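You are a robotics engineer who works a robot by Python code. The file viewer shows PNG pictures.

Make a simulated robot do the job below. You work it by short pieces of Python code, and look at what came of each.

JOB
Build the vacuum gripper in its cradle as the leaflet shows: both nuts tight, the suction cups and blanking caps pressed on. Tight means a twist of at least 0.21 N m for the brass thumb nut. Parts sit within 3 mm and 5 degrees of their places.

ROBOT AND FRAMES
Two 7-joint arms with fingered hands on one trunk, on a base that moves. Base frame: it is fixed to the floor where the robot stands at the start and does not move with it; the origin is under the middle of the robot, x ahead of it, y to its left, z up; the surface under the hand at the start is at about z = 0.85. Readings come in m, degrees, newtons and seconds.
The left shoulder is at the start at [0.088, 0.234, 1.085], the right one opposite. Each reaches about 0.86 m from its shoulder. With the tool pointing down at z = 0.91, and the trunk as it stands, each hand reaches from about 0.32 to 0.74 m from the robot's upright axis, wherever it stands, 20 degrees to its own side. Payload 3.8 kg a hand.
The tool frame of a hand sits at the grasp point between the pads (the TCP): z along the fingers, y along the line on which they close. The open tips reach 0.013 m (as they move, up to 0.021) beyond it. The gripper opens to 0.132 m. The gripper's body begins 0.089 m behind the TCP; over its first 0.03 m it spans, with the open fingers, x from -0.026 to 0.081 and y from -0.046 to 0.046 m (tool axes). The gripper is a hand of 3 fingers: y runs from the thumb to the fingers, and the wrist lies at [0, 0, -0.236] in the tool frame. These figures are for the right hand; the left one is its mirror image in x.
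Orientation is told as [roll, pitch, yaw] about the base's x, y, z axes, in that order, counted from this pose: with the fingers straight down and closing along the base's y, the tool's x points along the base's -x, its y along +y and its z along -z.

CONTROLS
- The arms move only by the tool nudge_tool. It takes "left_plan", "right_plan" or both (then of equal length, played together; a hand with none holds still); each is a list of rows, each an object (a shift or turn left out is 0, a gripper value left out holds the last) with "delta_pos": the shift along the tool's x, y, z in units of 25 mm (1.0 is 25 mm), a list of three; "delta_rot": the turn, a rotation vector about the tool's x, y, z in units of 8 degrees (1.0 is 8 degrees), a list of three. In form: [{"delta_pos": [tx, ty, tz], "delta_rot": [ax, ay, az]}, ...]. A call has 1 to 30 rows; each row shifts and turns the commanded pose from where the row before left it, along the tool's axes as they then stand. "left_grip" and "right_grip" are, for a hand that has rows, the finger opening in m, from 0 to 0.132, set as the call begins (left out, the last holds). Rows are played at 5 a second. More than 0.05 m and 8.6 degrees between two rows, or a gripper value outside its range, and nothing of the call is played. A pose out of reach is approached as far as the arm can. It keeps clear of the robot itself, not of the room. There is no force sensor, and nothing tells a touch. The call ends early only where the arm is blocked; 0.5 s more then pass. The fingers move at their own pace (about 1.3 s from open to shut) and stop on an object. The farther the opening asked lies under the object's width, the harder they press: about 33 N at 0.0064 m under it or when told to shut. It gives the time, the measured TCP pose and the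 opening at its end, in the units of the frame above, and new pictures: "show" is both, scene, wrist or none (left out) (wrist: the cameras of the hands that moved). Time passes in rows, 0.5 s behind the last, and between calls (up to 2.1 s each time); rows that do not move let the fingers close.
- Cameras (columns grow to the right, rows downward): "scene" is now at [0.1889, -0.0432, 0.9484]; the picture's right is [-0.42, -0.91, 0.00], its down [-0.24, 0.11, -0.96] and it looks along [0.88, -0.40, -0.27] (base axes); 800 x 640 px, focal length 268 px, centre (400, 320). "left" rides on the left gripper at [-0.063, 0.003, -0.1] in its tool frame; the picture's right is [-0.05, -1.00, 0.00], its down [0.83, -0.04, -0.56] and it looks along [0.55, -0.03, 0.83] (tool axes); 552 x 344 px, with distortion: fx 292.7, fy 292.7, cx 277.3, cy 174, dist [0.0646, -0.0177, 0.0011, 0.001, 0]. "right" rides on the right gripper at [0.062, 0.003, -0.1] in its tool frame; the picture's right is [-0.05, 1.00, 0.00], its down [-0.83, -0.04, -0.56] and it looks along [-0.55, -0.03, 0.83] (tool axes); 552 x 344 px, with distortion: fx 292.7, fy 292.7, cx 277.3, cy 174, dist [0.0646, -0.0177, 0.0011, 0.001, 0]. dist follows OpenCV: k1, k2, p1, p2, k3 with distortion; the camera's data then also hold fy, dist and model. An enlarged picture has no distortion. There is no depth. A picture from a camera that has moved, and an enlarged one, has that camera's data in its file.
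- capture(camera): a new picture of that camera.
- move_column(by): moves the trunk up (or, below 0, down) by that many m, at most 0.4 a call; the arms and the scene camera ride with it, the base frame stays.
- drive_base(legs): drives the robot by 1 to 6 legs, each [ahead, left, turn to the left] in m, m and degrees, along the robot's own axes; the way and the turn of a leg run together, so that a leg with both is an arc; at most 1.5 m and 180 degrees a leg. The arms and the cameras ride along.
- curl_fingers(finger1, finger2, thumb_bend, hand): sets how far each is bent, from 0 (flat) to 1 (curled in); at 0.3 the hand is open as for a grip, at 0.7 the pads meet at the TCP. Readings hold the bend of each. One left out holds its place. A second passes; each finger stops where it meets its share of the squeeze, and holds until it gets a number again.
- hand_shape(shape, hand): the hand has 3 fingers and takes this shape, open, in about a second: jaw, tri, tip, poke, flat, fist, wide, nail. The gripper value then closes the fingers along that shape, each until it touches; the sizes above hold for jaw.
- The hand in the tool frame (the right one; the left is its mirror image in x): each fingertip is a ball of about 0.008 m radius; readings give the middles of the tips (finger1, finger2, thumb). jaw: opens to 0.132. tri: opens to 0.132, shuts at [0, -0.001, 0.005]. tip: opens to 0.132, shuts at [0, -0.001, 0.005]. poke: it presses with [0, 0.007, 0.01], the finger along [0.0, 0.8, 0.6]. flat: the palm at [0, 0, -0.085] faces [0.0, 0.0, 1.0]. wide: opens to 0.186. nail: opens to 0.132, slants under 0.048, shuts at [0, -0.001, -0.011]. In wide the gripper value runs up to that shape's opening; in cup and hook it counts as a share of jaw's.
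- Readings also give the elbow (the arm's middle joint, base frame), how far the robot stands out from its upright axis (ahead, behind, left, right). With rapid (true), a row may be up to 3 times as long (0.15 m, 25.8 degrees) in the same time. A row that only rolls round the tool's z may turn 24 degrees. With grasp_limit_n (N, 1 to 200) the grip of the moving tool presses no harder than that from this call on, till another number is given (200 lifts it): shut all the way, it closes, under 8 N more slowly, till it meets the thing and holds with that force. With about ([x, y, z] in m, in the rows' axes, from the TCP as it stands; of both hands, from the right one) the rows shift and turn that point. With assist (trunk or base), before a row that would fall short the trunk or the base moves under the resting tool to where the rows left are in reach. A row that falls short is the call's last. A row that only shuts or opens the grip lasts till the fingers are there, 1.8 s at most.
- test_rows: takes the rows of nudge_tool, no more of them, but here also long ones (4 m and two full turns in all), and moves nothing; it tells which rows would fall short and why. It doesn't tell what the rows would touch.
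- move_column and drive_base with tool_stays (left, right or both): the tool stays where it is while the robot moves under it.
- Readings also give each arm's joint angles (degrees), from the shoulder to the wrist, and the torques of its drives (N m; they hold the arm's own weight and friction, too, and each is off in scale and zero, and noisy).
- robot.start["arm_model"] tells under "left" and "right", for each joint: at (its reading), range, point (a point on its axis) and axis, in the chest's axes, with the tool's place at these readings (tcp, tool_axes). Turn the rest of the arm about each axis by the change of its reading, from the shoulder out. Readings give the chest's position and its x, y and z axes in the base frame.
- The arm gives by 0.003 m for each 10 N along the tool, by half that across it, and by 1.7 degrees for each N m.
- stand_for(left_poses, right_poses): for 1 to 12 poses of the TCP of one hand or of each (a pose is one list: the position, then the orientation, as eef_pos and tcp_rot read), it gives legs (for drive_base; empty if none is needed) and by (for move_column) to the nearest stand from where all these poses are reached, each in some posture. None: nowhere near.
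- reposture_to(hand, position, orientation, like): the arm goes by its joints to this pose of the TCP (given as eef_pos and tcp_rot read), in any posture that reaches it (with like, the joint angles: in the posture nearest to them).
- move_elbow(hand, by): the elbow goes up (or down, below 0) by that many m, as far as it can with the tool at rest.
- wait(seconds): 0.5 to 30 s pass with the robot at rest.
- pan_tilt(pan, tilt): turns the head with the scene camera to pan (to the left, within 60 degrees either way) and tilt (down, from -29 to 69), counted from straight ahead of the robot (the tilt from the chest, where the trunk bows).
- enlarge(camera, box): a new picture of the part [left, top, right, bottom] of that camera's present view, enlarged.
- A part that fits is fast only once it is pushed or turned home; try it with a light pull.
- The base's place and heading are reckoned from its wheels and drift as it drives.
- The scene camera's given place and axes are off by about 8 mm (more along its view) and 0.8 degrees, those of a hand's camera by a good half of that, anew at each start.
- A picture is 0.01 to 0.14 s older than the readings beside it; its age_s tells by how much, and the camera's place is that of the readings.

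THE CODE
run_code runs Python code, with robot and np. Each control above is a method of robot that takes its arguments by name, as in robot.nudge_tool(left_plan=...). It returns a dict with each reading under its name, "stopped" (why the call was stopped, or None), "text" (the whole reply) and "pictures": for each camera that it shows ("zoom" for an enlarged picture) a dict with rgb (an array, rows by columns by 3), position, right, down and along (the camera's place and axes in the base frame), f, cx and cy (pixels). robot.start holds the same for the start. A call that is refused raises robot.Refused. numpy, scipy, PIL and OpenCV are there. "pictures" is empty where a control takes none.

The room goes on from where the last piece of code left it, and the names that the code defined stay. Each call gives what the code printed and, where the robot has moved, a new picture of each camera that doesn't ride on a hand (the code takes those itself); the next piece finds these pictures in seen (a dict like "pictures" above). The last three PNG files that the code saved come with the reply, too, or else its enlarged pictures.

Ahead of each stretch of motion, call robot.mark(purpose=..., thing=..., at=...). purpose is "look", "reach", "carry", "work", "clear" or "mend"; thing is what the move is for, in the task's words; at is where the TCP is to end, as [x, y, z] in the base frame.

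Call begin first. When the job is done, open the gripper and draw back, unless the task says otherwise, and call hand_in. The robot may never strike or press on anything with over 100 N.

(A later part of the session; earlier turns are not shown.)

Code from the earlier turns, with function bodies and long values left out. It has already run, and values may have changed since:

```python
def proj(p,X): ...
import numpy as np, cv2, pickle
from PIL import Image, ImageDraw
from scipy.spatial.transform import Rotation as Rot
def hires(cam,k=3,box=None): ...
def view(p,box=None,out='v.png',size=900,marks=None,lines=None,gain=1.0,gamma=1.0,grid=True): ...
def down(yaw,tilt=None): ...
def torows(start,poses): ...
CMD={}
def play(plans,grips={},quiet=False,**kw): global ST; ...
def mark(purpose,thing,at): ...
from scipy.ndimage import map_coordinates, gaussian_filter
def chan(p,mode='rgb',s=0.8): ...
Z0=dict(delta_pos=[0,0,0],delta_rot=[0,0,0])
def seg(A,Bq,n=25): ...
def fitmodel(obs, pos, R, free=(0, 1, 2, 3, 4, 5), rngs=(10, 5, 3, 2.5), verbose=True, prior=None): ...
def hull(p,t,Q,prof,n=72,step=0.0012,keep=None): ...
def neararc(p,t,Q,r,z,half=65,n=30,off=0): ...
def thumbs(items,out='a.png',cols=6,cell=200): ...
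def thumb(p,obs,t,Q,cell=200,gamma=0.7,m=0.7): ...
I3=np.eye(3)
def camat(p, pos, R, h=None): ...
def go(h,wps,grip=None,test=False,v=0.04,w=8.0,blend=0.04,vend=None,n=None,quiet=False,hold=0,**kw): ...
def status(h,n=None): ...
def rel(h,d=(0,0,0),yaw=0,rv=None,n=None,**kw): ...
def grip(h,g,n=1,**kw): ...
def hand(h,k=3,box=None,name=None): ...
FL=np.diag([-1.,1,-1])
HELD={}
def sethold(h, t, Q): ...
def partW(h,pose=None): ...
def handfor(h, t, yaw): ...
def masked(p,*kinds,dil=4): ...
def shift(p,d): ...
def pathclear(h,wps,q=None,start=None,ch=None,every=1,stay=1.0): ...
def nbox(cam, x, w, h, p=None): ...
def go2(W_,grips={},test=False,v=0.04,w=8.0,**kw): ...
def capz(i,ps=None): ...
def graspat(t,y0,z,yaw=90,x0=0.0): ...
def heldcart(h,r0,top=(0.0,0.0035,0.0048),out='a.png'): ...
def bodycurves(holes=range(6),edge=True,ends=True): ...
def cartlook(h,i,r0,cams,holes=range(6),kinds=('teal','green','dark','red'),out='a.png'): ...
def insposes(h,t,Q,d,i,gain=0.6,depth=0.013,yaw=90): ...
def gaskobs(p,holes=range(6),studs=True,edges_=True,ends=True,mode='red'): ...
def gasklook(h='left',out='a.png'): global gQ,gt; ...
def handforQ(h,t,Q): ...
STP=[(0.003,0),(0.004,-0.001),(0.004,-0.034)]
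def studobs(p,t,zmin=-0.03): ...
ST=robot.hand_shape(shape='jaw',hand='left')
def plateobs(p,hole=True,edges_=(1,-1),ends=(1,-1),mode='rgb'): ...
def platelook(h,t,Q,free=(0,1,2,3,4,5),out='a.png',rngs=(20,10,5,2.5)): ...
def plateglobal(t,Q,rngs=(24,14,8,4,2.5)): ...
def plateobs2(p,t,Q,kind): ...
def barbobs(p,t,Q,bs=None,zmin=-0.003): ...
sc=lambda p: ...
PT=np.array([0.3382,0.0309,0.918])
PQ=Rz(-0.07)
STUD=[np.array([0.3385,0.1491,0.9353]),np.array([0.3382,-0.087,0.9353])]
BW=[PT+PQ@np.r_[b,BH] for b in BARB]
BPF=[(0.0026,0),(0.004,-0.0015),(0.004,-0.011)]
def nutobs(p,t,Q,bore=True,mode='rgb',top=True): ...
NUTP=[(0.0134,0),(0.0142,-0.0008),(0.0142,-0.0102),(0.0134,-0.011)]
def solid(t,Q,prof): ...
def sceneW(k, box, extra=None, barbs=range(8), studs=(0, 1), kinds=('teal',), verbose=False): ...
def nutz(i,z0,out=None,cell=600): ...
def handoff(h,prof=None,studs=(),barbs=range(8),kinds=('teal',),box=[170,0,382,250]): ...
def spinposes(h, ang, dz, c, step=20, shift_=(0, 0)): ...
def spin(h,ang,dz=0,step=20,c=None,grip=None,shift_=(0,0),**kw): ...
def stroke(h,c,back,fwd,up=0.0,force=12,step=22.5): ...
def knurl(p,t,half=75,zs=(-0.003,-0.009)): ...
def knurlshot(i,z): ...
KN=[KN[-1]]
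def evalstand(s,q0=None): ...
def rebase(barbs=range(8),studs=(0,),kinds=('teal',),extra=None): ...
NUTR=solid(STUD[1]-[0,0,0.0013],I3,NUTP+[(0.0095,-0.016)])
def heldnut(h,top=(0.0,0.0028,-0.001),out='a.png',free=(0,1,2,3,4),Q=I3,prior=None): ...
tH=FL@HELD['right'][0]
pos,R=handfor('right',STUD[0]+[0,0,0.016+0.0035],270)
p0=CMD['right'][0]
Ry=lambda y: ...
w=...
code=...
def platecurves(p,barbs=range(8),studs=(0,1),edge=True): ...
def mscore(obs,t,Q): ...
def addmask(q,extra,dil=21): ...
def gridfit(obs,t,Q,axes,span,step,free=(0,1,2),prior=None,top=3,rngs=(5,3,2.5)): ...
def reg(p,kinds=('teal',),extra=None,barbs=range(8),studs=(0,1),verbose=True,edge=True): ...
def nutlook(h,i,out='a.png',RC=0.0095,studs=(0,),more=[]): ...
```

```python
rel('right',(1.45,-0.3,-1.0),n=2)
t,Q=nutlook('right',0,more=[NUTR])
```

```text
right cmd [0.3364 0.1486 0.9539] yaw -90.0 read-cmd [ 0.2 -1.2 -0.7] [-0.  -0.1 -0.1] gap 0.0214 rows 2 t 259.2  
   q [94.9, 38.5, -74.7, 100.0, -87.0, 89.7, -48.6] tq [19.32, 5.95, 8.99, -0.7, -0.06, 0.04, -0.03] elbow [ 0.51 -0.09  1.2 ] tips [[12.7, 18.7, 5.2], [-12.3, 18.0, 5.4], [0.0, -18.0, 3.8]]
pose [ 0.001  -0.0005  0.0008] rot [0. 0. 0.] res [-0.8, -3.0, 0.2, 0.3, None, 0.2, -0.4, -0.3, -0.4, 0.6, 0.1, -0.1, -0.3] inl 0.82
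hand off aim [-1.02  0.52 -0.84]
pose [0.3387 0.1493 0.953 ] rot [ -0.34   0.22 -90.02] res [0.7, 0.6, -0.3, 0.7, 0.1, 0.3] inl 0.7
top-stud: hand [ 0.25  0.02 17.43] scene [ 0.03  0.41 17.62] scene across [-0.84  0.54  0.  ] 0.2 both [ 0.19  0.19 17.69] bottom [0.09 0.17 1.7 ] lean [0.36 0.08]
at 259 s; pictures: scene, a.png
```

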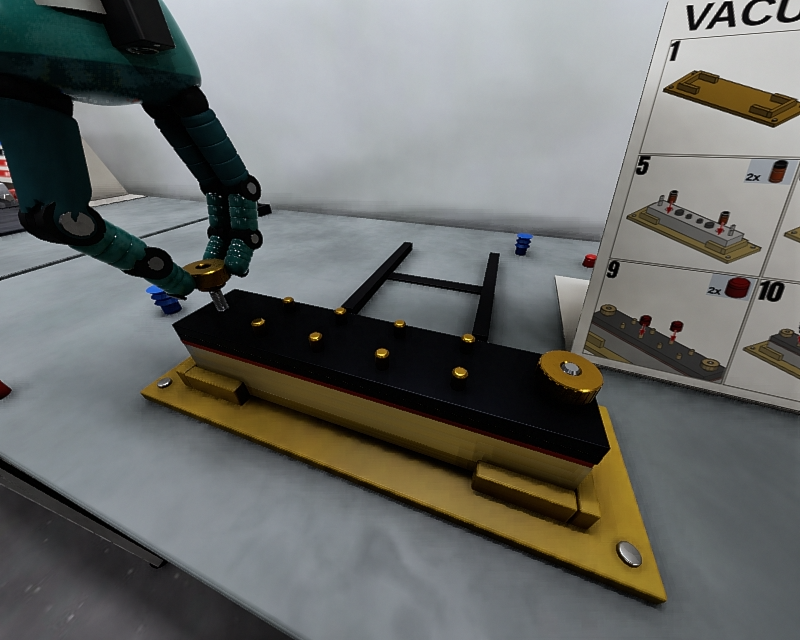

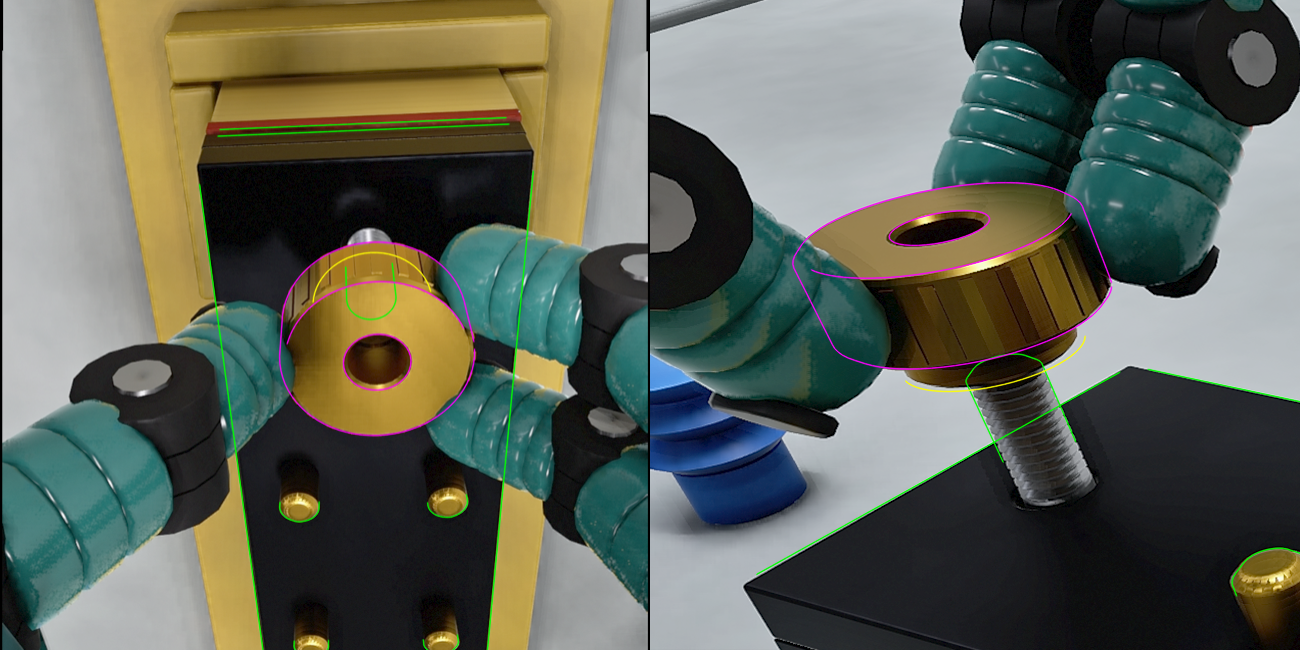

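```python
code='''
def nutz(i,z0,out=None,cell=600):
    t0=STUD[i]+[0,0,z0*1e-3]; ex=[solid(STUD[j]+[0,0,dz],I3,NUTP+[(0.0095,-0.016)]) for j,dz in ((i,z0*1e-3),(1-i,-0.0013))]
    b=masked(sceneW(6,nbox('scene',STUD[i]+[0,0,-0.002],133,106),extra=ex,studs=()),'teal'); best=None
    for dz in (0,0.001,-0.001,0.002,0.004,-0.002,0.006):
        t=np.array(t0)+[0,0,dz]; t,Q=fitmodel(nutobs(b,t,I3),t,I3,free=(2,),rngs=(10,5,3,2.5),verbose=False); sc=mscore(nutobs(b,t,I3),t,Q)
        if best is None or sc>best[0]: best=(sc,t)
    t=best[1]; obs=nutobs(b,t,I3)
    print('nut top over stud tip mm',round((t[2]-STUD[i][2])*1e3,2),'gap over plate mm',round((t[2]-0.016-PT[2])*1e3,2))
    im=thumb(b,obs,t,I3,cell,gamma=0.6,m=0.85)
    if out: Image.fromarray(im).save(out)
    return (t[2]-STUD[i][2])*1e3
def knurlshot(i,z):
    t=STUD[i]+[0,0,z*1e-3]; b=sceneW(6,nbox('scene',STUD[i]+[0,0,-0.002],133,106),extra=[solid(t,I3,NUTP),NUTR],studs=()); KN.append(knurl(b,t)); return b
'''
open('lib42.py','w').write(code); exec(code)
rel('right',(0,0,-14.6),n=7)
z=nutz(0,4,'a.png'); pt=heldnut('right',top=FL@HELD['right'][0],Q=FL@HELD['right'][1],out='b.png'); print(partW('right'))
```

```text
right cmd [0.3364 0.1486 0.9393] yaw -90.0 read-cmd [ 0.3 -1.6  0.4] [-0.  -0.2 -0.1] gap 0.0188 rows 7 t 260.7  
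   q [93.8, 38.1, -75.6, 99.8, -88.4, 88.6, -48.5] tq [20.22, 6.02, 8.93, -0.31, 0.08, 0.09, 0.0] elbow [ 0.51 -0.08  1.2 ] tips [[11.3, 16.1, 3.7], [-11.9, 15.1, 4.1], [0.0, -14.2, 2.6]]
nut top over stud tip mm 3.8 gap over plate mm 5.1
pose [-0.0005  0.0036  0.0007] rot [-0.59  3.39 -0.  ] res [0.5, 0.3, 0.1] inl 0.82
lean [3.39 0.59]
(array([0.34  , 0.1492, 0.9401]), array([[-0.0003,  1.    ,  0.0068],
       [-0.9999, -0.0002, -0.0138],
       [-0.0138, -0.0068,  0.9999]]))
at 261 s; pictures: scene, a.png, b.png
```

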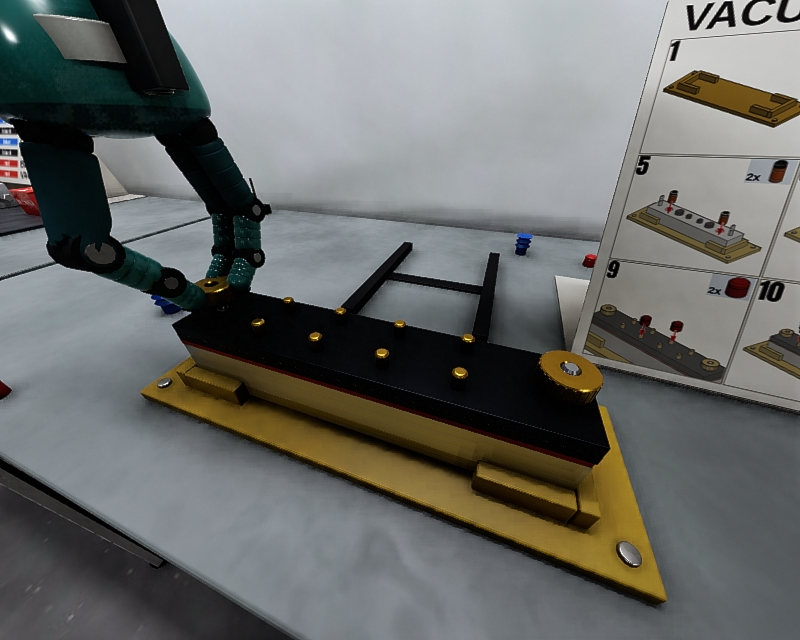

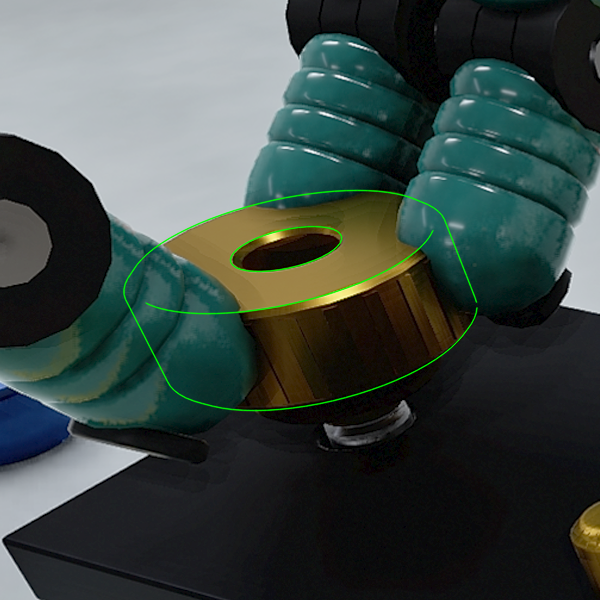

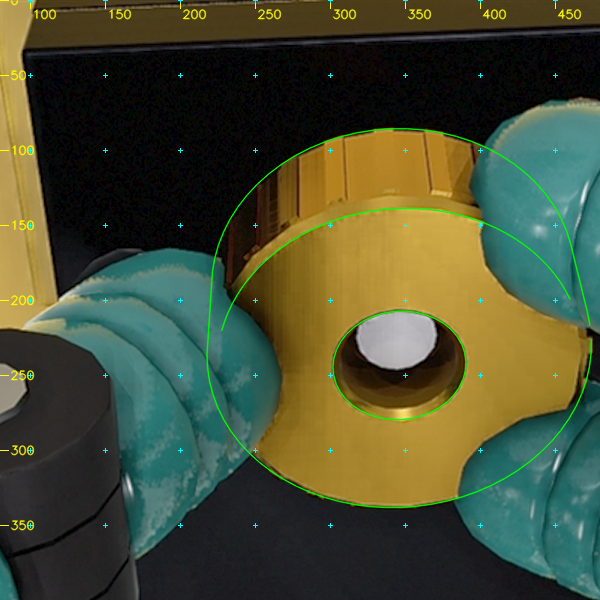

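```python
cN=np.array([0.3398,0.1489,0])
PO=spinposes('right',-217,-0.75,cN,8.4); print(len(PO),robot.test_rows(right_plan=torows(CMD['right'],PO))['text'].split('\n')[0])
mark('work','brass thumb nut',CMD['right'][0]-[0,0,0.005])
play({'right':torows(CMD['right'],PO)},quiet=True); CMD['right']=PO[-1]; status('right')
z=nutz(0,3.1,'a.png'); pt=heldnut('right',top=FL@HELD['right'][0],Q=FL@HELD['right'][1],out='b.png'); print(partW('right')[0]); d=handoff('right',NUTP)
```

```text
27 every row is in reach
right cmd [0.3427 0.1471 0.9386] yaw 53.0 read-cmd [-1.3  0.   0.9] [ 0.1  0.  -0.6] gap 0.0184 rows None t 266.6  
   q [94.0, 41.4, -77.0, 105.0, -91.8, 84.2, 171.2] tq [19.44, 6.79, 8.24, -1.08, -0.13, 0.55, 0.0] elbow [ 0.52 -0.09  1.2 ] tips [[11.3, 16.1, 3.7], [-11.9, 15.1, 4.1], [0.5, -13.9, 3.0]]
nut top over stud tip mm 3.05 gap over plate mm 4.35
pose [-0.0001  0.0041  0.0002] rot [-0.31  2.9   0.  ] res [0.4, 0.4, 0.0] inl 0.83
lean [2.9  0.31]
[0.3394 0.1495 0.9388]
hand off aim mm [-0.87 -0.17 -0.14]
at 267 s; pictures: scene, a.png, b.png
```

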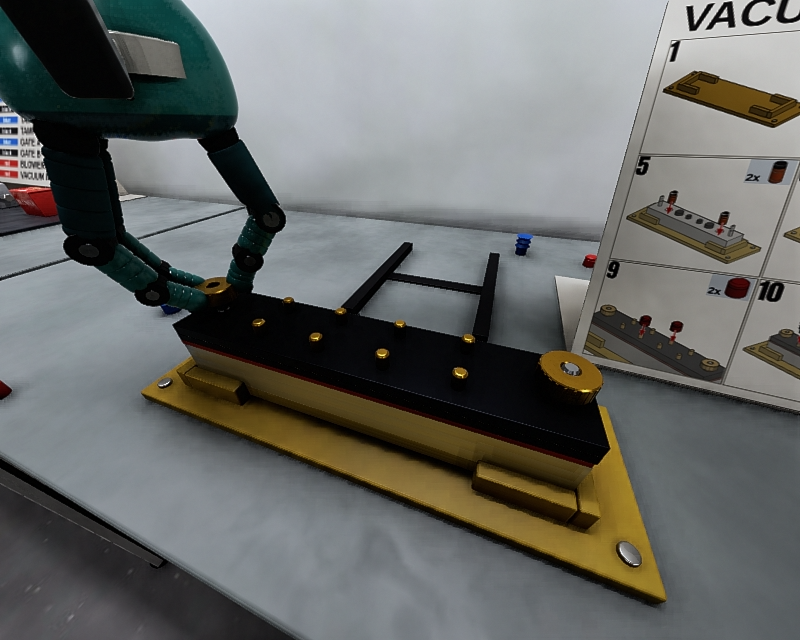

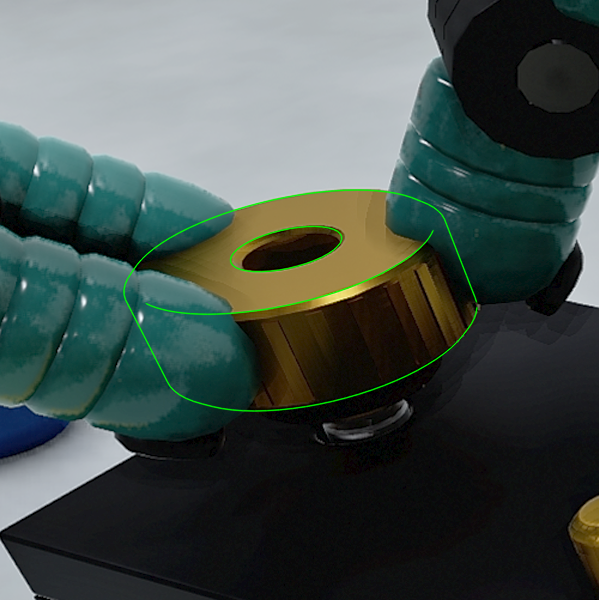

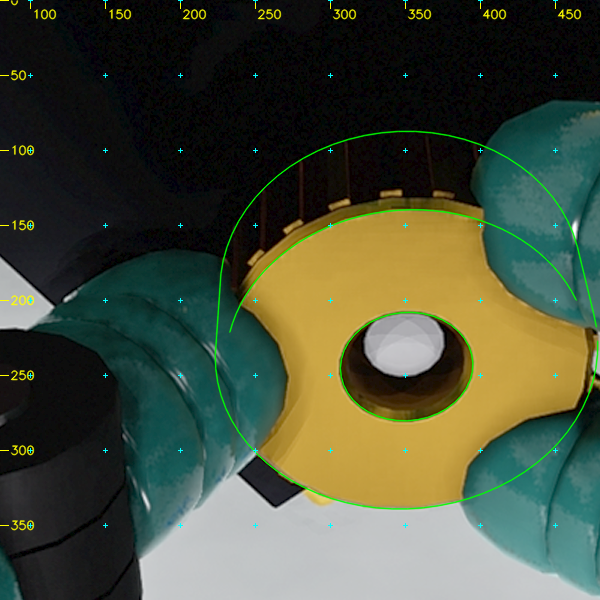

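```python
cN=np.array([0.3396,0.1491,0])
Rl=down(60); pl=np.r_[cN[:2],0.9393]-Rl@[0.0003,0.0031,0]
c0=CMD['right']; CMD['right']=(pl,Rl); PO=spinposes('right',324,0,cN,22.5); CMD['right']=c0
rows=torows(c0,[(pl,Rl)]+PO)
for r in rows[1:]: r['delta_rot'][0]=r['delta_rot'][1]=0.0
print(rows[0],robot.test_rows(right_plan=rows)['text'].split('\n')[0])
play({'right':[Z0]+rows},{'right':0.033},quiet=True); CMD['right']=PO[-1]; status('right')
stroke('right',cN,0,326); z=nutz(0,z-1.13,'a.png')
for k in range(2):
    z0=z; stroke('right',cN,326,326)
    z=nutz(0,z0-1.13,'a.png')
    if z0-z<0.8: break
pt=heldnut('right',out='b.png',free=(0,1,2))
```

```text
{'delta_pos': [-0.01949813620735706, 0.02594262192115877, -0.027369807681707076], 'delta_rot': [0.0051157752187117045, 0.32612278176687365, -0.8748488801336135]} every row is in reach
right cmd [0.3411 0.1464 0.9393] yaw 24.0 read-cmd [ 0.3 -0.6  0.4] [-0.2 -0.1  0.1] gap 0.0337 rows None t 271.5  
   q [93.4, 40.4, -76.0, 102.6, -89.6, 86.1, -162.2] tq [19.57, 5.35, 8.57, -0.68, 0.02, 0.09, -0.06] elbow [ 0.52 -0.09  1.19] tips [[12.6, 24.4, 5.3], [-13.1, 24.6, 5.8], [-1.0, -24.4, 4.0]]
right cmd [0.3424 0.1477 0.9382] yaw 58.0 read-cmd [-0.7  0.4 -1.3] [ 0.  -0.1  0. ] gap 0.0213 rows 16 t 275.8  
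   q [93.2, 40.3, -75.9, 102.3, -90.0, 86.0, 163.6] tq [19.32, 5.95, 8.66, -0.62, -0.02, 0.29, -0.01] elbow [ 0.52 -0.09  1.19] tips [[12.5, 18.8, 4.8], [-12.1, 18.7, 3.7], [-0.7, -16.4, 3.4]]
nut top over stud tip mm 1.85 gap over plate mm 3.15
right cmd [0.3411 0.1464 0.9382] yaw 24.0 read-cmd [ 0.1 -0.6  0. ] [ 0.1 -0.3  0.2] gap 0.0333 rows 16 t 280.5  
   q [93.3, 40.5, -76.1, 102.9, -90.0, 85.7, -162.1] tq [19.4, 5.29, 8.73, -0.05, 0.03, 0.09, -0.05] elbow [ 0.52 -0.1   1.2 ] tips [[11.6, 24.5, 5.8], [-12.3, 23.9, 5.0], [0.5, -26.0, 4.1]]
right cmd [0.3424 0.1477 0.937 ] yaw 58.0 read-cmd [-0.6 -1.  -1.5] [ 0.1  0.1 -0.2] gap 0.0218 rows 16 t 285.1  
   q [93.2, 40.4, -76.5, 102.2, -89.8, 85.2, 163.6] tq [18.61, 7.37, 8.13, -0.22, -0.01, 0.45, -0.01] elbow [ 0.52 -0.1   1.19] tips [[12.0, 18.3, 5.0], [-11.6, 17.7, 3.8], [-0.4, -17.0, 2.2]]
nut top over stud tip mm 0.76 gap over plate mm 2.06
right cmd [0.3411 0.1464 0.937 ] yaw 24.0 read-cmd [ 0.8 -0.8 -1.5] [-0.   0.1  0. ] gap 0.0322 rows 16 t 289.6  
   q [93.0, 40.4, -76.2, 102.5, -89.9, 85.6, -162.4] tq [19.86, 5.1, 8.64, -0.59, -0.01, -0.01, -0.04] elbow [ 0.51 -0.1   1.2 ] tips [[12.1, 24.5, 5.1], [-11.9, 23.4, 5.3], [-0.6, -25.5, 4.0]]
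right cmd [0.3424 0.1477 0.9359] yaw 58.0 read-cmd [ 0.1 -0.  -1.3] [ 0.1  0.1 -0.2] gap 0.019 rows 16 t 294.1  
   q [93.3, 40.4, -76.5, 102.2, -89.8, 85.2, 163.7] tq [18.99, 7.31, 8.96, -1.07, -0.26, 0.03, -0.03] elbow [ 0.51 -0.1   1.2 ] tips [[11.7, 19.5, 4.7], [-12.7, 18.8, 5.5], [-0.3, -16.8, 4.4]]
nut top over stud tip mm -0.37 gap over plate mm 0.93
pose [0.     0.0038 0.0004] rot [0. 0. 0.] res [0.5, 0.5, -0.1] inl 0.83
lean [0. 0.]
at 294 s; pictures: scene, a.png, b.png
```

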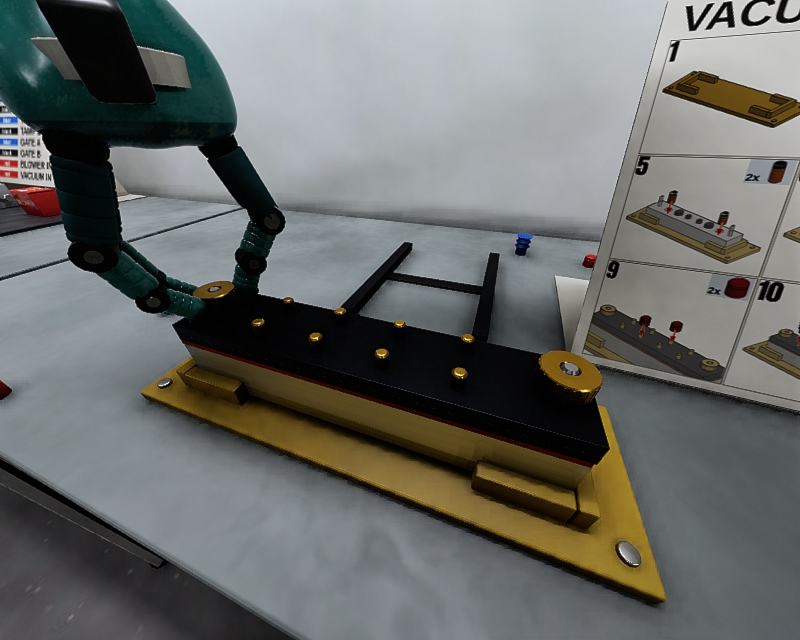

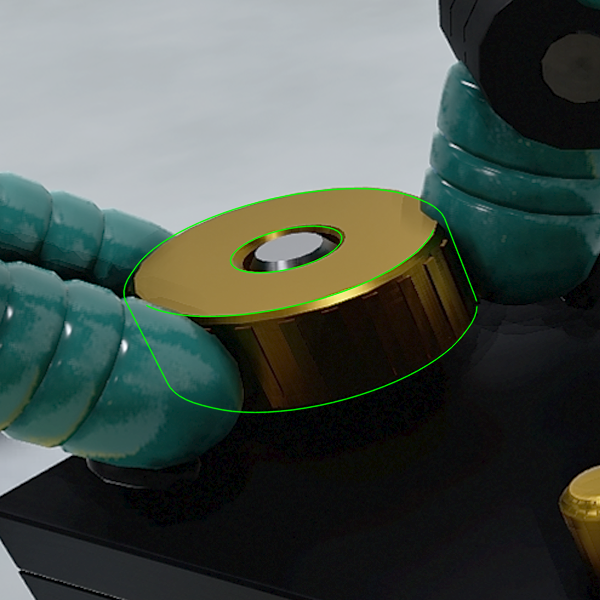

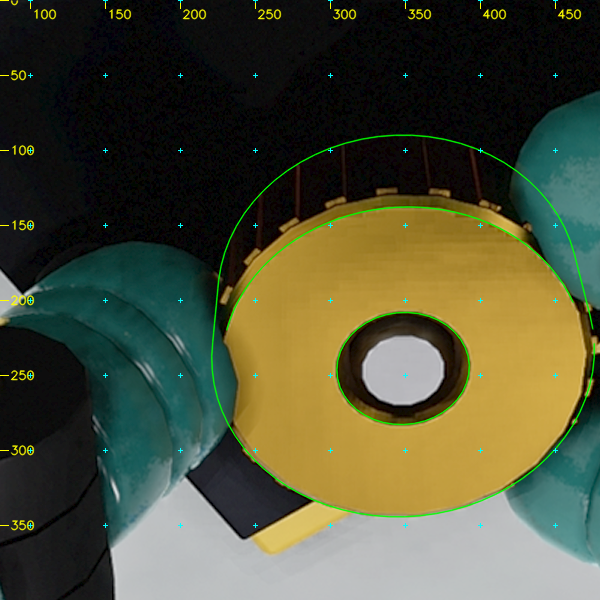

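```python
stroke('right',cN,326,220,up=0.5,force=25); z=nutz(0,z-0.76,'a.png'); KN=[]; knurlshot(0,z)
tq=ST['right_joint torques'][6]; tot=220
while tq<0.3 and tot<322:
    a=20 if tq<0.1 else 10; a=min(a,326-tot)
    spin('right',-a,-1.25*a/360,c=cN,step=10); tot+=a; knurlshot(0,z); t_=ST['right_joint torques'][6]
    if t_<tq-0.06 and tq>0.15: tq=t_; break
    tq=t_
print(tot,tq); Image.fromarray(np.vstack(KN)).save('c.png'); z=nutz(0,z,'a.png')
```

```text
right cmd [0.3411 0.1464 0.9364] yaw 24.0 read-cmd [ 1.2  1.  -1.7] [0.1 0.2 0. ] gap 0.0319 rows 16 t 298.7  
   q [92.6, 40.3, -75.6, 102.4, -90.4, 85.8, -162.4] tq [18.65, 5.98, 8.81, -0.72, 0.02, 0.0, -0.03] elbow [ 0.52 -0.09  1.19] tips [[12.6, 24.8, 6.0], [-12.1, 25.4, 6.2], [0.2, -25.0, 4.1]]
right cmd [0.3402 0.1522 0.9356] yaw 164.0 read-cmd [-2.7 -0.1 -1.9] [-0.2  0.3 -0.3] gap 0.0189 rows 11 t 301.9  
   q [93.2, 39.2, -76.2, 101.0, -89.9, 85.7, 57.6] tq [21.25, 8.09, 9.83, -1.64, -0.86, 0.46, -0.04] elbow [ 0.51 -0.09  1.19] tips [[12.2, 18.8, 5.0], [-11.4, 16.2, 5.2], [-0.7, -17.1, 2.7]]
nut top over stud tip mm -0.96 gap over plate mm 0.34
right cmd [0.3412 0.1518 0.9356] yaw 144.0 read-cmd [-3.  -0.4 -2.8] [-0.1  0.1 -0.4] gap 0.0189 rows 3 t 302.8  
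   q [93.0, 39.2, -76.1, 101.2, -90.3, 85.8, 77.8] tq [19.49, 8.5, 8.87, -1.12, -0.48, 0.36, 0.0] elbow [ 0.51 -0.09  1.19] tips [[12.2, 18.8, 5.0], [-11.4, 16.2, 5.2], [-0.7, -17.1, 2.7]]
right cmd [0.342  0.1511 0.9355] yaw 124.0 read-cmd [-1.8  0.1 -2.2] [ 0.2  0.4 -0.1] gap 0.0189 rows 3 t 303.7  
   q [92.6, 39.7, -75.7, 101.4, -90.4, 85.6, 97.5] tq [19.27, 8.85, 7.85, -0.12, -0.31, 0.78, 0.01] elbow [ 0.52 -0.09  1.19] tips [[12.2, 18.8, 5.0], [-11.4, 16.2, 5.2], [-0.7, -17.1, 2.7]]
right cmd [0.3425 0.1501 0.9354] yaw 104.0 read-cmd [-0.4  1.6 -1.8] [ 0.1  0.  -0.3] gap 0.0189 rows 3 t 312.5  
   q [92.6, 39.6, -75.7, 101.5, -90.6, 86.1, 117.8] tq [19.57, 7.34, 7.64, -0.61, -0.03, 0.89, 0.01] elbow [ 0.51 -0.09  1.19] tips [[12.2, 18.8, 5.0], [-11.4, 16.2, 5.2], [-0.7, -17.1, 2.7]]
right cmd [0.3427 0.1491 0.9354] yaw 84.0 read-cmd [-0.2  1.6 -1.5] [ 0.2  0.2 -0.2] gap 0.0189 rows 3 t 321.1  
   q [93.2, 40.0, -76.4, 101.9, -90.3, 85.2, 137.7] tq [18.71, 6.41, 8.72, -0.32, 0.3, 0.28, 0.02] elbow [ 0.52 -0.09  1.19] tips [[12.2, 18.8, 5.0], [-11.4, 16.2, 5.2], [-0.7, -17.1, 2.7]]
right cmd [0.3425 0.148  0.9353] yaw 64.0 read-cmd [-0.4  1.  -1. ] [0.1 0.3 0. ] gap 0.0189 rows 3 t 322.1  
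   q [92.9, 40.3, -76.1, 102.1, -90.2, 85.3, 157.4] tq [19.43, 7.55, 9.14, -0.08, 0.41, 0.65, 0.08] elbow [ 0.52 -0.09  1.2 ] tips [[12.2, 18.8, 5.0], [-11.4, 16.2, 5.2], [-0.7, -17.1, 2.7]]
right cmd [0.3424 0.1477 0.9353] yaw 58.0 read-cmd [-0.3  0.9 -1. ] [0.2 0.3 0.2] gap 0.0189 rows 2 t 322.7  
   q [92.9, 40.3, -76.1, 102.1, -90.2, 85.4, 163.1] tq [20.15, 5.16, 8.66, 0.22, 0.8, 0.8, 0.07] elbow [ 0.52 -0.09  1.2 ] tips [[12.2, 18.8, 5.0], [-11.4, 16.2, 5.2], [-0.7, -17.1, 2.7]]
326 0.07
nut top over stud tip mm -1.67 gap over plate mm -0.37
at 323 s; pictures: scene, c.png, a.png
```

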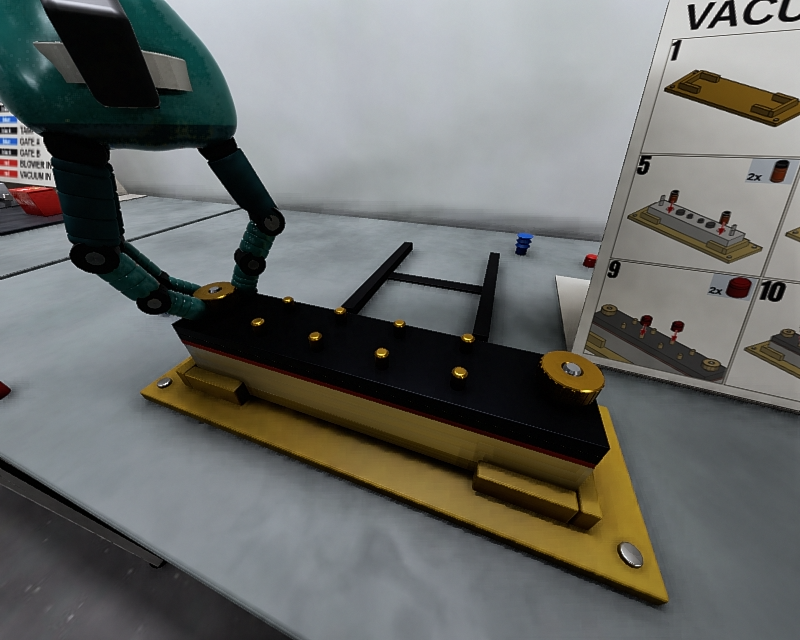

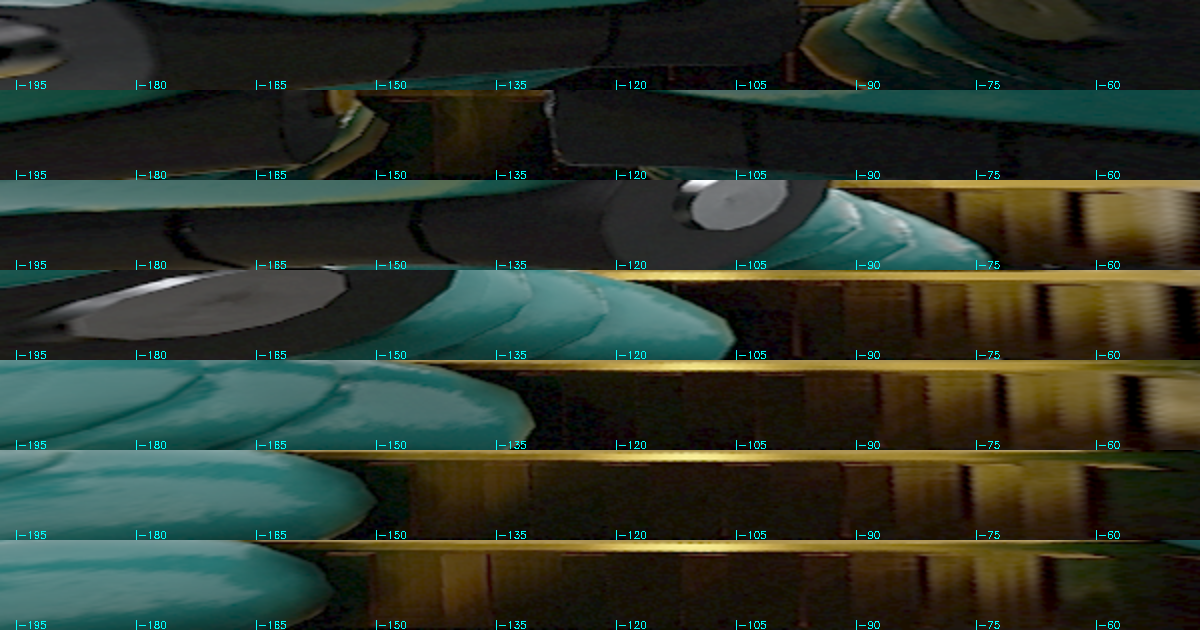

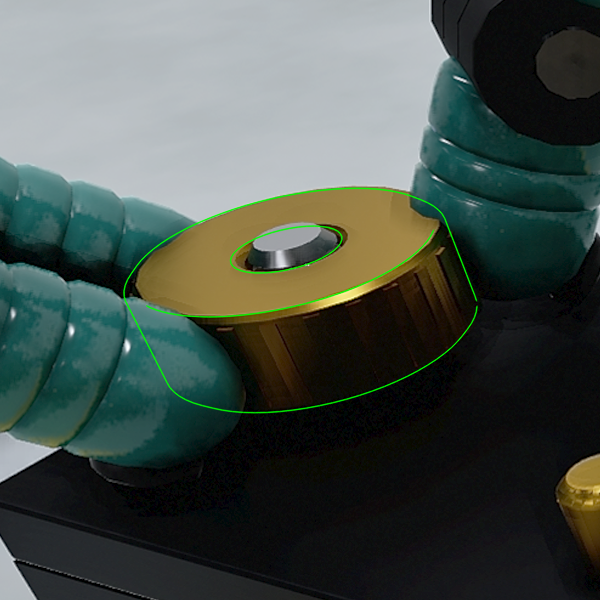

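```python
stroke('right',cN,55,0,up=0.5,force=25)
grip('right',0.0,grasp_limit_n=25); KN=[]; knurlshot(0,z)
spin('right',-20,0,c=cN,step=7); knurlshot(0,z)
Image.fromarray(np.vstack(KN)).save('c.png')
```

```text
right cmd [0.3423 0.1506 0.9358] yaw 113.0 read-cmd [ 0.1 -0.4  0.1] [ 0.1  0.2 -0.1] gap 0.0344 rows 4 t 324.9  
   q [92.9, 39.9, -75.8, 101.7, -90.3, 85.9, 108.4] tq [19.42, 6.08, 8.71, -0.55, 0.01, 0.03, -0.06] elbow [ 0.52 -0.09  1.19] tips [[11.6, 24.5, 5.0], [-11.4, 25.8, 4.6], [-0.6, -24.0, 3.2]]
right cmd [0.3423 0.1506 0.9358] yaw 113.0 read-cmd [-0.3 -0.2 -1.7] [ 0.1  0.3 -0.1] gap 0.0218 rows None t 326.4  
   q [92.9, 39.9, -75.8, 101.7, -90.3, 85.8, 108.4] tq [20.28, 6.87, 9.44, -0.78, -0.24, 0.17, -0.08] elbow [ 0.52 -0.09  1.19] tips [[12.3, 19.3, 4.7], [-11.7, 17.8, 5.2], [0.0, -15.4, 2.6]]
right cmd [0.3427 0.1496 0.9358] yaw 93.0 read-cmd [-0.5 -1.  -1.3] [0.2 0.  0.2] gap 0.022 rows 4 t 328.0  
   q [92.7, 40.0, -75.7, 102.0, -90.6, 86.0, 128.4] tq [21.12, 5.71, 10.09, -0.89, -0.16, 0.01, 0.07] elbow [ 0.52 -0.09  1.19] tips [[12.3, 19.3, 4.7], [-11.7, 17.8, 5.2], [0.0, -15.4, 2.6]]
at 328 s; pictures: scene, c.png
```

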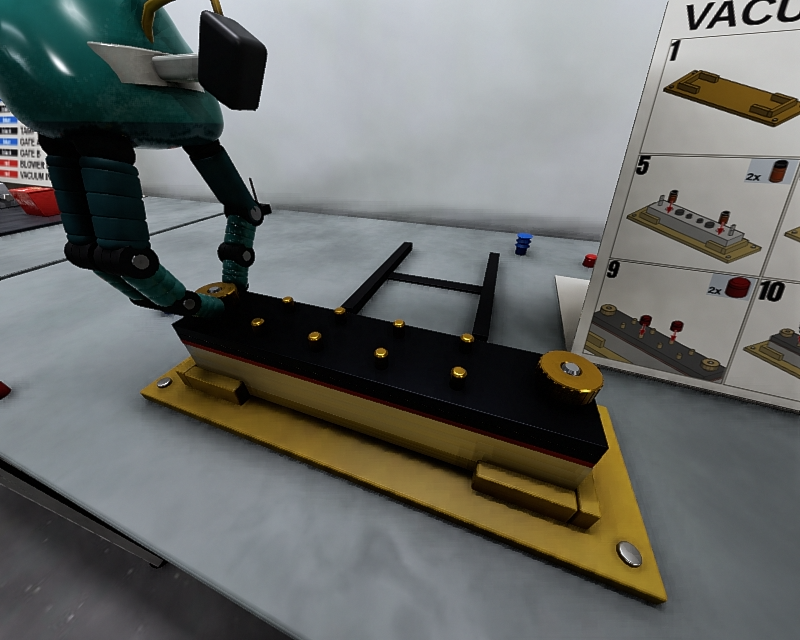

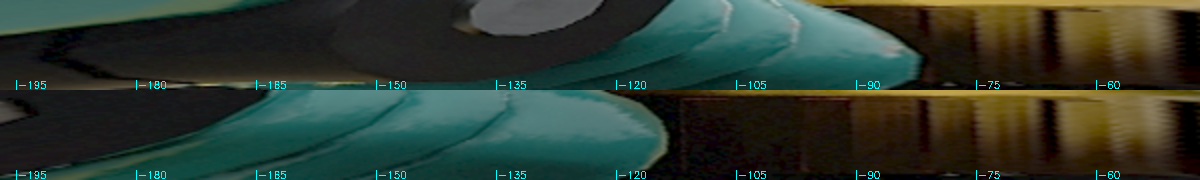

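```python
def kh():
    z_=hires('right',4,[207,105,345,225]); p_=camat(z_,np.zeros(3),FL); return view(p_,[190,50,480,360],None,450,gamma=0.5)
i0=kh()
spin('right',-7,0,c=cN,step=4); knurlshot(0,z)
Image.fromarray(np.vstack(KN)).save('c.png'); Image.fromarray(np.hstack([i0,kh()])).save('a.png')
```

```text
right cmd [0.3427 0.1492 0.9358] yaw 86.0 read-cmd [-0.5 -0.8 -1.2] [0.  0.1 0.3] gap 0.0217 rows 3 t 328.9  
   q [92.6, 40.0, -75.6, 101.9, -90.5, 86.0, 135.1] tq [20.86, 6.92, 10.25, -0.5, -0.05, -0.03, 0.18] elbow [ 0.52 -0.09  1.19] tips [[12.3, 19.3, 4.7], [-11.7, 17.8, 5.2], [0.0, -15.4, 2.6]]
at 329 s; pictures: scene, c.png, a.png
```

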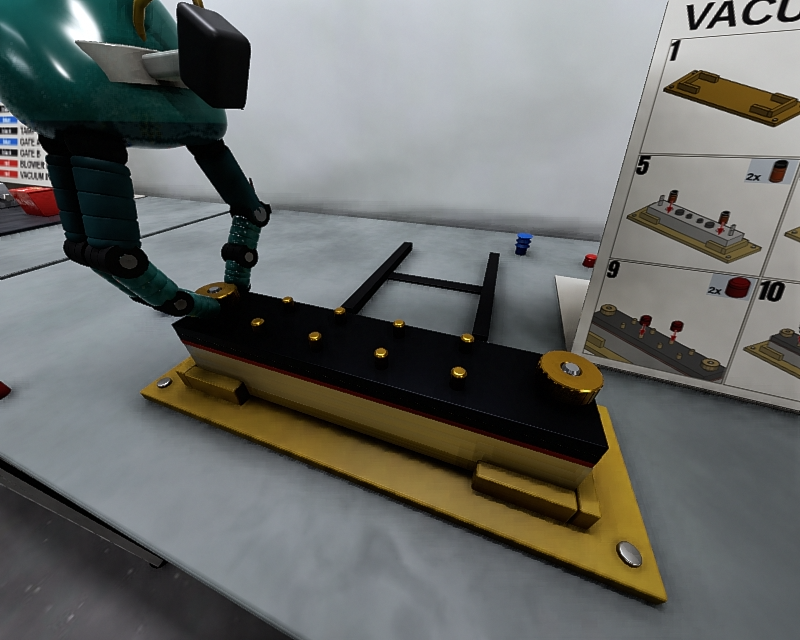

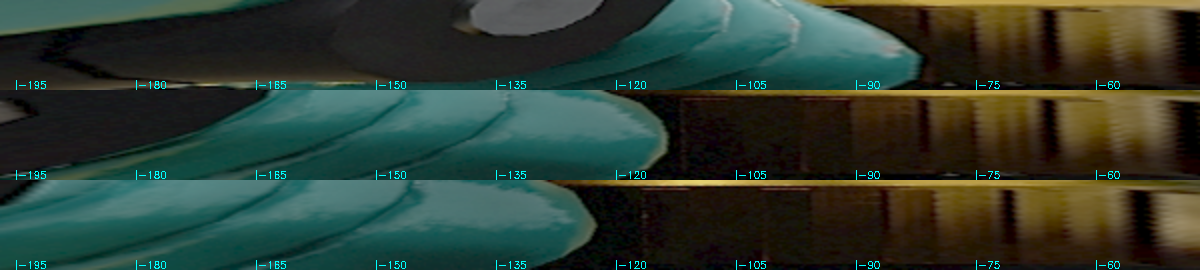

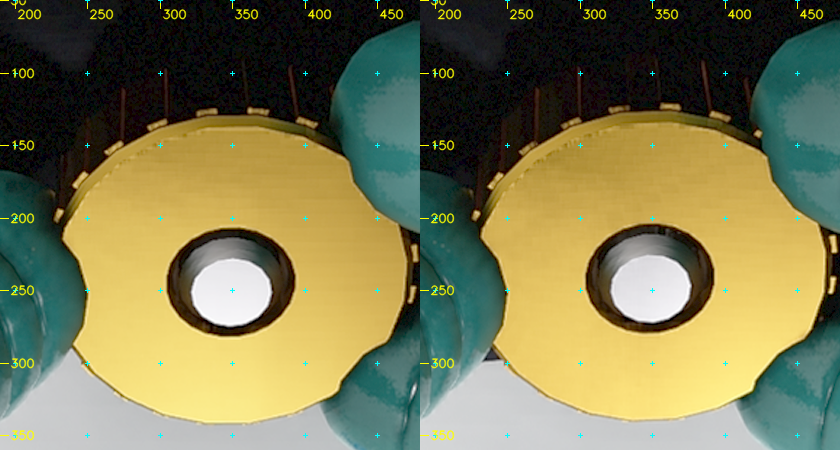

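```python
KN=KN[-1:]
for k in range(3):
    spin('right',-7,0,c=cN,step=4); knurlshot(0,z)
    if ST['right_joint torques'][6]>=0.33: break
Image.fromarray(np.vstack(KN)).save('c.png'); Image.fromarray(np.hstack([i0,kh()])).save('a.png')
```

```text
right cmd [0.3427 0.1488 0.9358] yaw 79.0 read-cmd [-0.5 -0.8 -1.1] [0.1 0.3 0.6] gap 0.0217 rows 3 t 329.8  
   q [92.5, 40.1, -75.4, 101.9, -90.4, 86.1, 141.7] tq [21.08, 6.81, 10.1, -0.7, -0.11, -0.16, 0.21] elbow [ 0.52 -0.1   1.19] tips [[12.3, 19.3, 4.7], [-11.7, 17.8, 5.2], [0.0, -15.4, 2.6]]
right cmd [0.3426 0.1484 0.9358] yaw 72.0 read-cmd [-0.2 -0.  -1.5] [0.1 0.1 0.6] gap 0.0216 rows 3 t 330.6  
   q [92.5, 40.1, -75.4, 102.2, -90.6, 86.1, 148.9] tq [20.58, 6.23, 10.3, -1.02, -0.02, -0.06, 0.26] elbow [ 0.52 -0.1   1.19] tips [[11.3, 17.1, 4.3], [-11.7, 17.8, 5.2], [0.0, -15.4, 2.6]]
right cmd [0.3425 0.1481 0.9358] yaw 65.0 read-cmd [-1.6  0.6 -1.4] [0.1 0.2 0.4] gap 0.0216 rows 3 t 331.5  
   q [92.8, 40.2, -76.2, 102.1, -90.1, 85.5, 155.9] tq [20.68, 7.11, 10.29, -0.5, -0.2, -0.09, 0.23] elbow [ 0.52 -0.09  1.19] tips [[11.3, 17.1, 4.3], [-11.7, 17.8, 5.2], [0.1, -16.8, 3.6]]
at 332 s; pictures: scene, c.png, a.png
```

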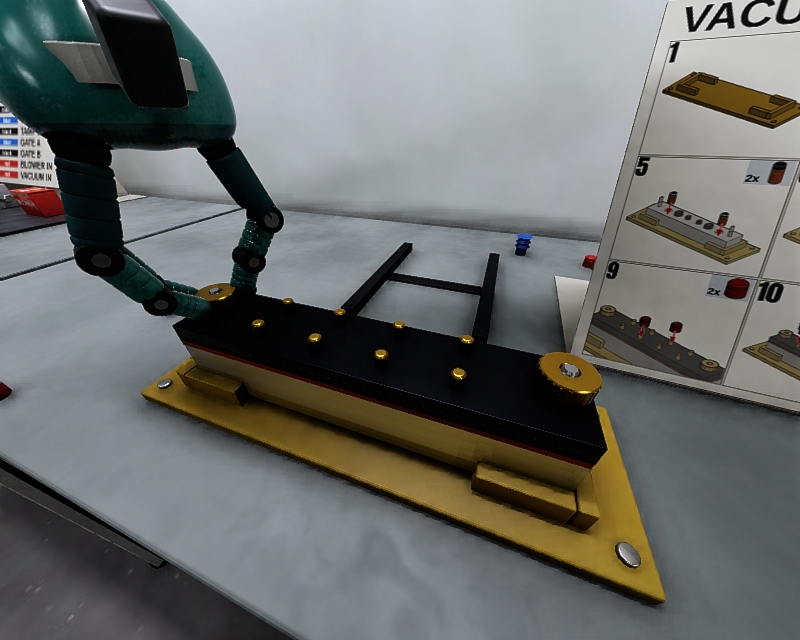

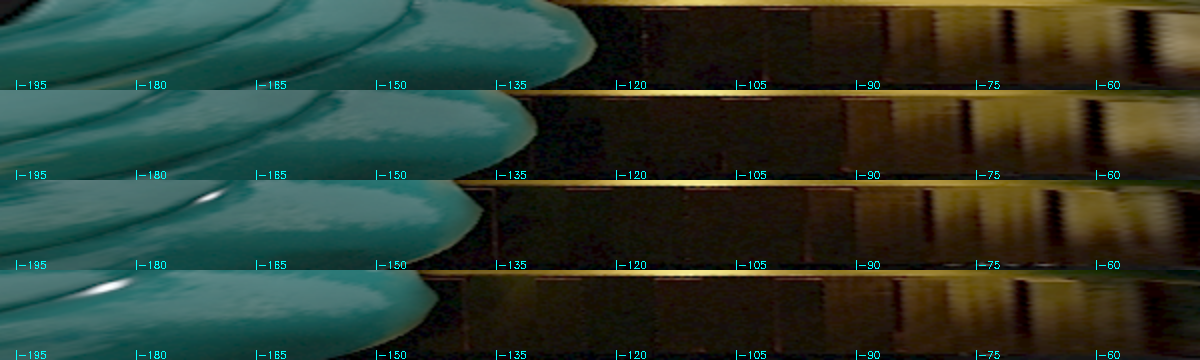

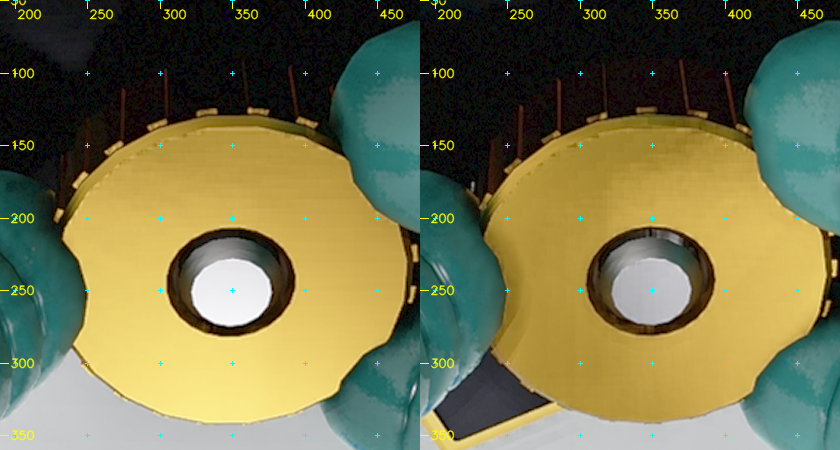

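```python
KN=KN[-1:]
grip('right',0.0,grasp_limit_n=200)
spin('right',-10,0,c=cN,step=5); knurlshot(0,z)
Image.fromarray(np.vstack(KN)).save('c.png'); Image.fromarray(np.hstack([i0,kh()])).save('a.png')
```

```text
right cmd [0.3425 0.1481 0.9358] yaw 65.0 read-cmd [-1.7  0.4 -1.4] [0.1 0.2 0.2] gap 0.0214 rows None t 331.9  
   q [92.8, 40.3, -76.1, 102.1, -90.1, 85.5, 156.1] tq [21.01, 6.89, 10.17, -1.03, -0.28, -0.08, 0.19] elbow [ 0.52 -0.09  1.19] tips [[11.3, 17.1, 4.3], [-11.7, 17.8, 5.2], [-0.3, -16.1, 2.9]]
right cmd [0.3423 0.1476 0.9358] yaw 55.0 read-cmd [-1.9 -1.3 -2.5] [-0.2  0.1  0.3] gap 0.0208 rows 3 t 332.9  
   q [92.8, 40.1, -76.1, 102.3, -90.0, 85.7, 166.4] tq [22.67, 7.91, 10.31, -2.04, -1.21, -0.25, 0.26] elbow [ 0.52 -0.09  1.19] tips [[11.7, 15.3, 4.3], [-12.1, 19.7, 4.8], [-0.1, -17.0, 3.0]]
at 333 s; pictures: scene, c.png, a.png
```

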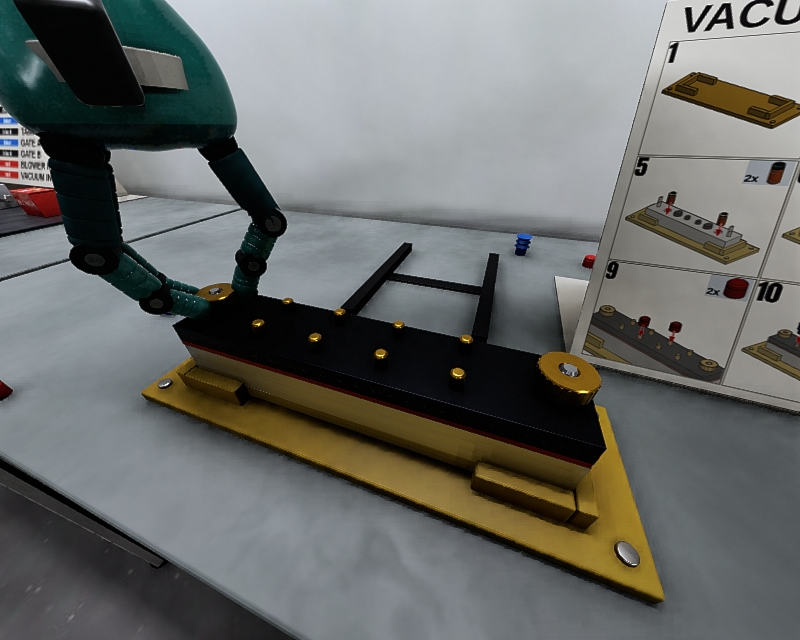

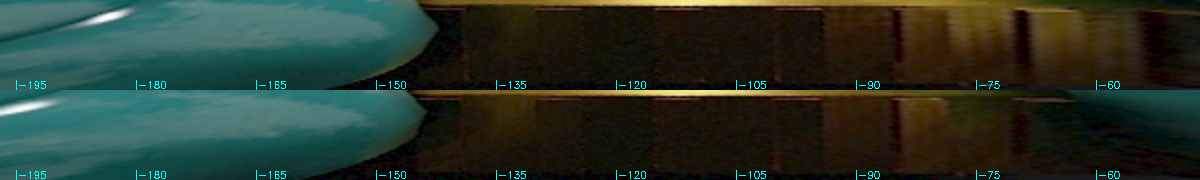

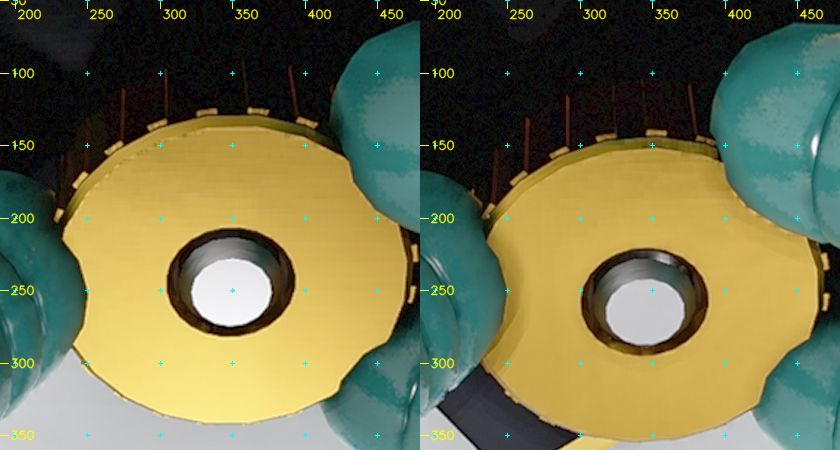

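```python
stroke('right',cN,25,0,up=0.0,force=200)
grip('right',0.0,grasp_limit_n=200); KN=KN[-1:]; knurlshot(0,z); i0=kh()
spin('right',-12,0,c=cN,step=6); knurlshot(0,z)
Image.fromarray(np.vstack(KN)).save('c.png'); Image.fromarray(np.hstack([i0,kh()])).save('a.png')
```

```text
right cmd [0.3427 0.1489 0.9358] yaw 80.0 read-cmd [-0.  -0.5 -0.2] [ 0.1  0.2 -0.1] gap 0.0341 rows 3 t 335.2  
   q [92.7, 40.1, -75.9, 101.8, -90.2, 85.8, 141.3] tq [19.35, 6.23, 9.02, -0.24, -0.02, 0.04, 0.01] elbow [ 0.52 -0.09  1.19] tips [[12.7, 25.4, 4.4], [-12.0, 24.5, 4.7], [0.1, -25.0, 4.1]]
right cmd [0.3427 0.1489 0.9358] yaw 80.0 read-cmd [ 0.2 -1.9 -1.6] [ 0.1  0.2 -0.3] gap 0.0205 rows None t 337.7  
   q [92.6, 40.2, -75.9, 102.0, -90.3, 85.7, 141.5] tq [22.46, 7.14, 10.79, -0.26, -0.07, -0.01, -0.04] elbow [ 0.52 -0.1   1.19] tips [[12.4, 17.9, 5.4], [-12.5, 19.1, 4.4], [0.1, -14.9, 2.6]]
right cmd [0.3426 0.1482 0.9358] yaw 68.0 read-cmd [ 0.3 -1.7 -1.6] [0.1 0.2 0.5] gap 0.0204 rows 3 t 338.7  
   q [92.4, 40.3, -75.8, 102.2, -90.4, 85.7, 152.9] tq [20.66, 5.07, 10.29, -0.13, 0.35, -0.22, 0.35] elbow [ 0.52 -0.1   1.19] tips [[12.4, 17.9, 5.4], [-12.1, 17.9, 4.5], [0.1, -14.9, 2.6]]
at 339 s; pictures: scene, c.png, a.png
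```

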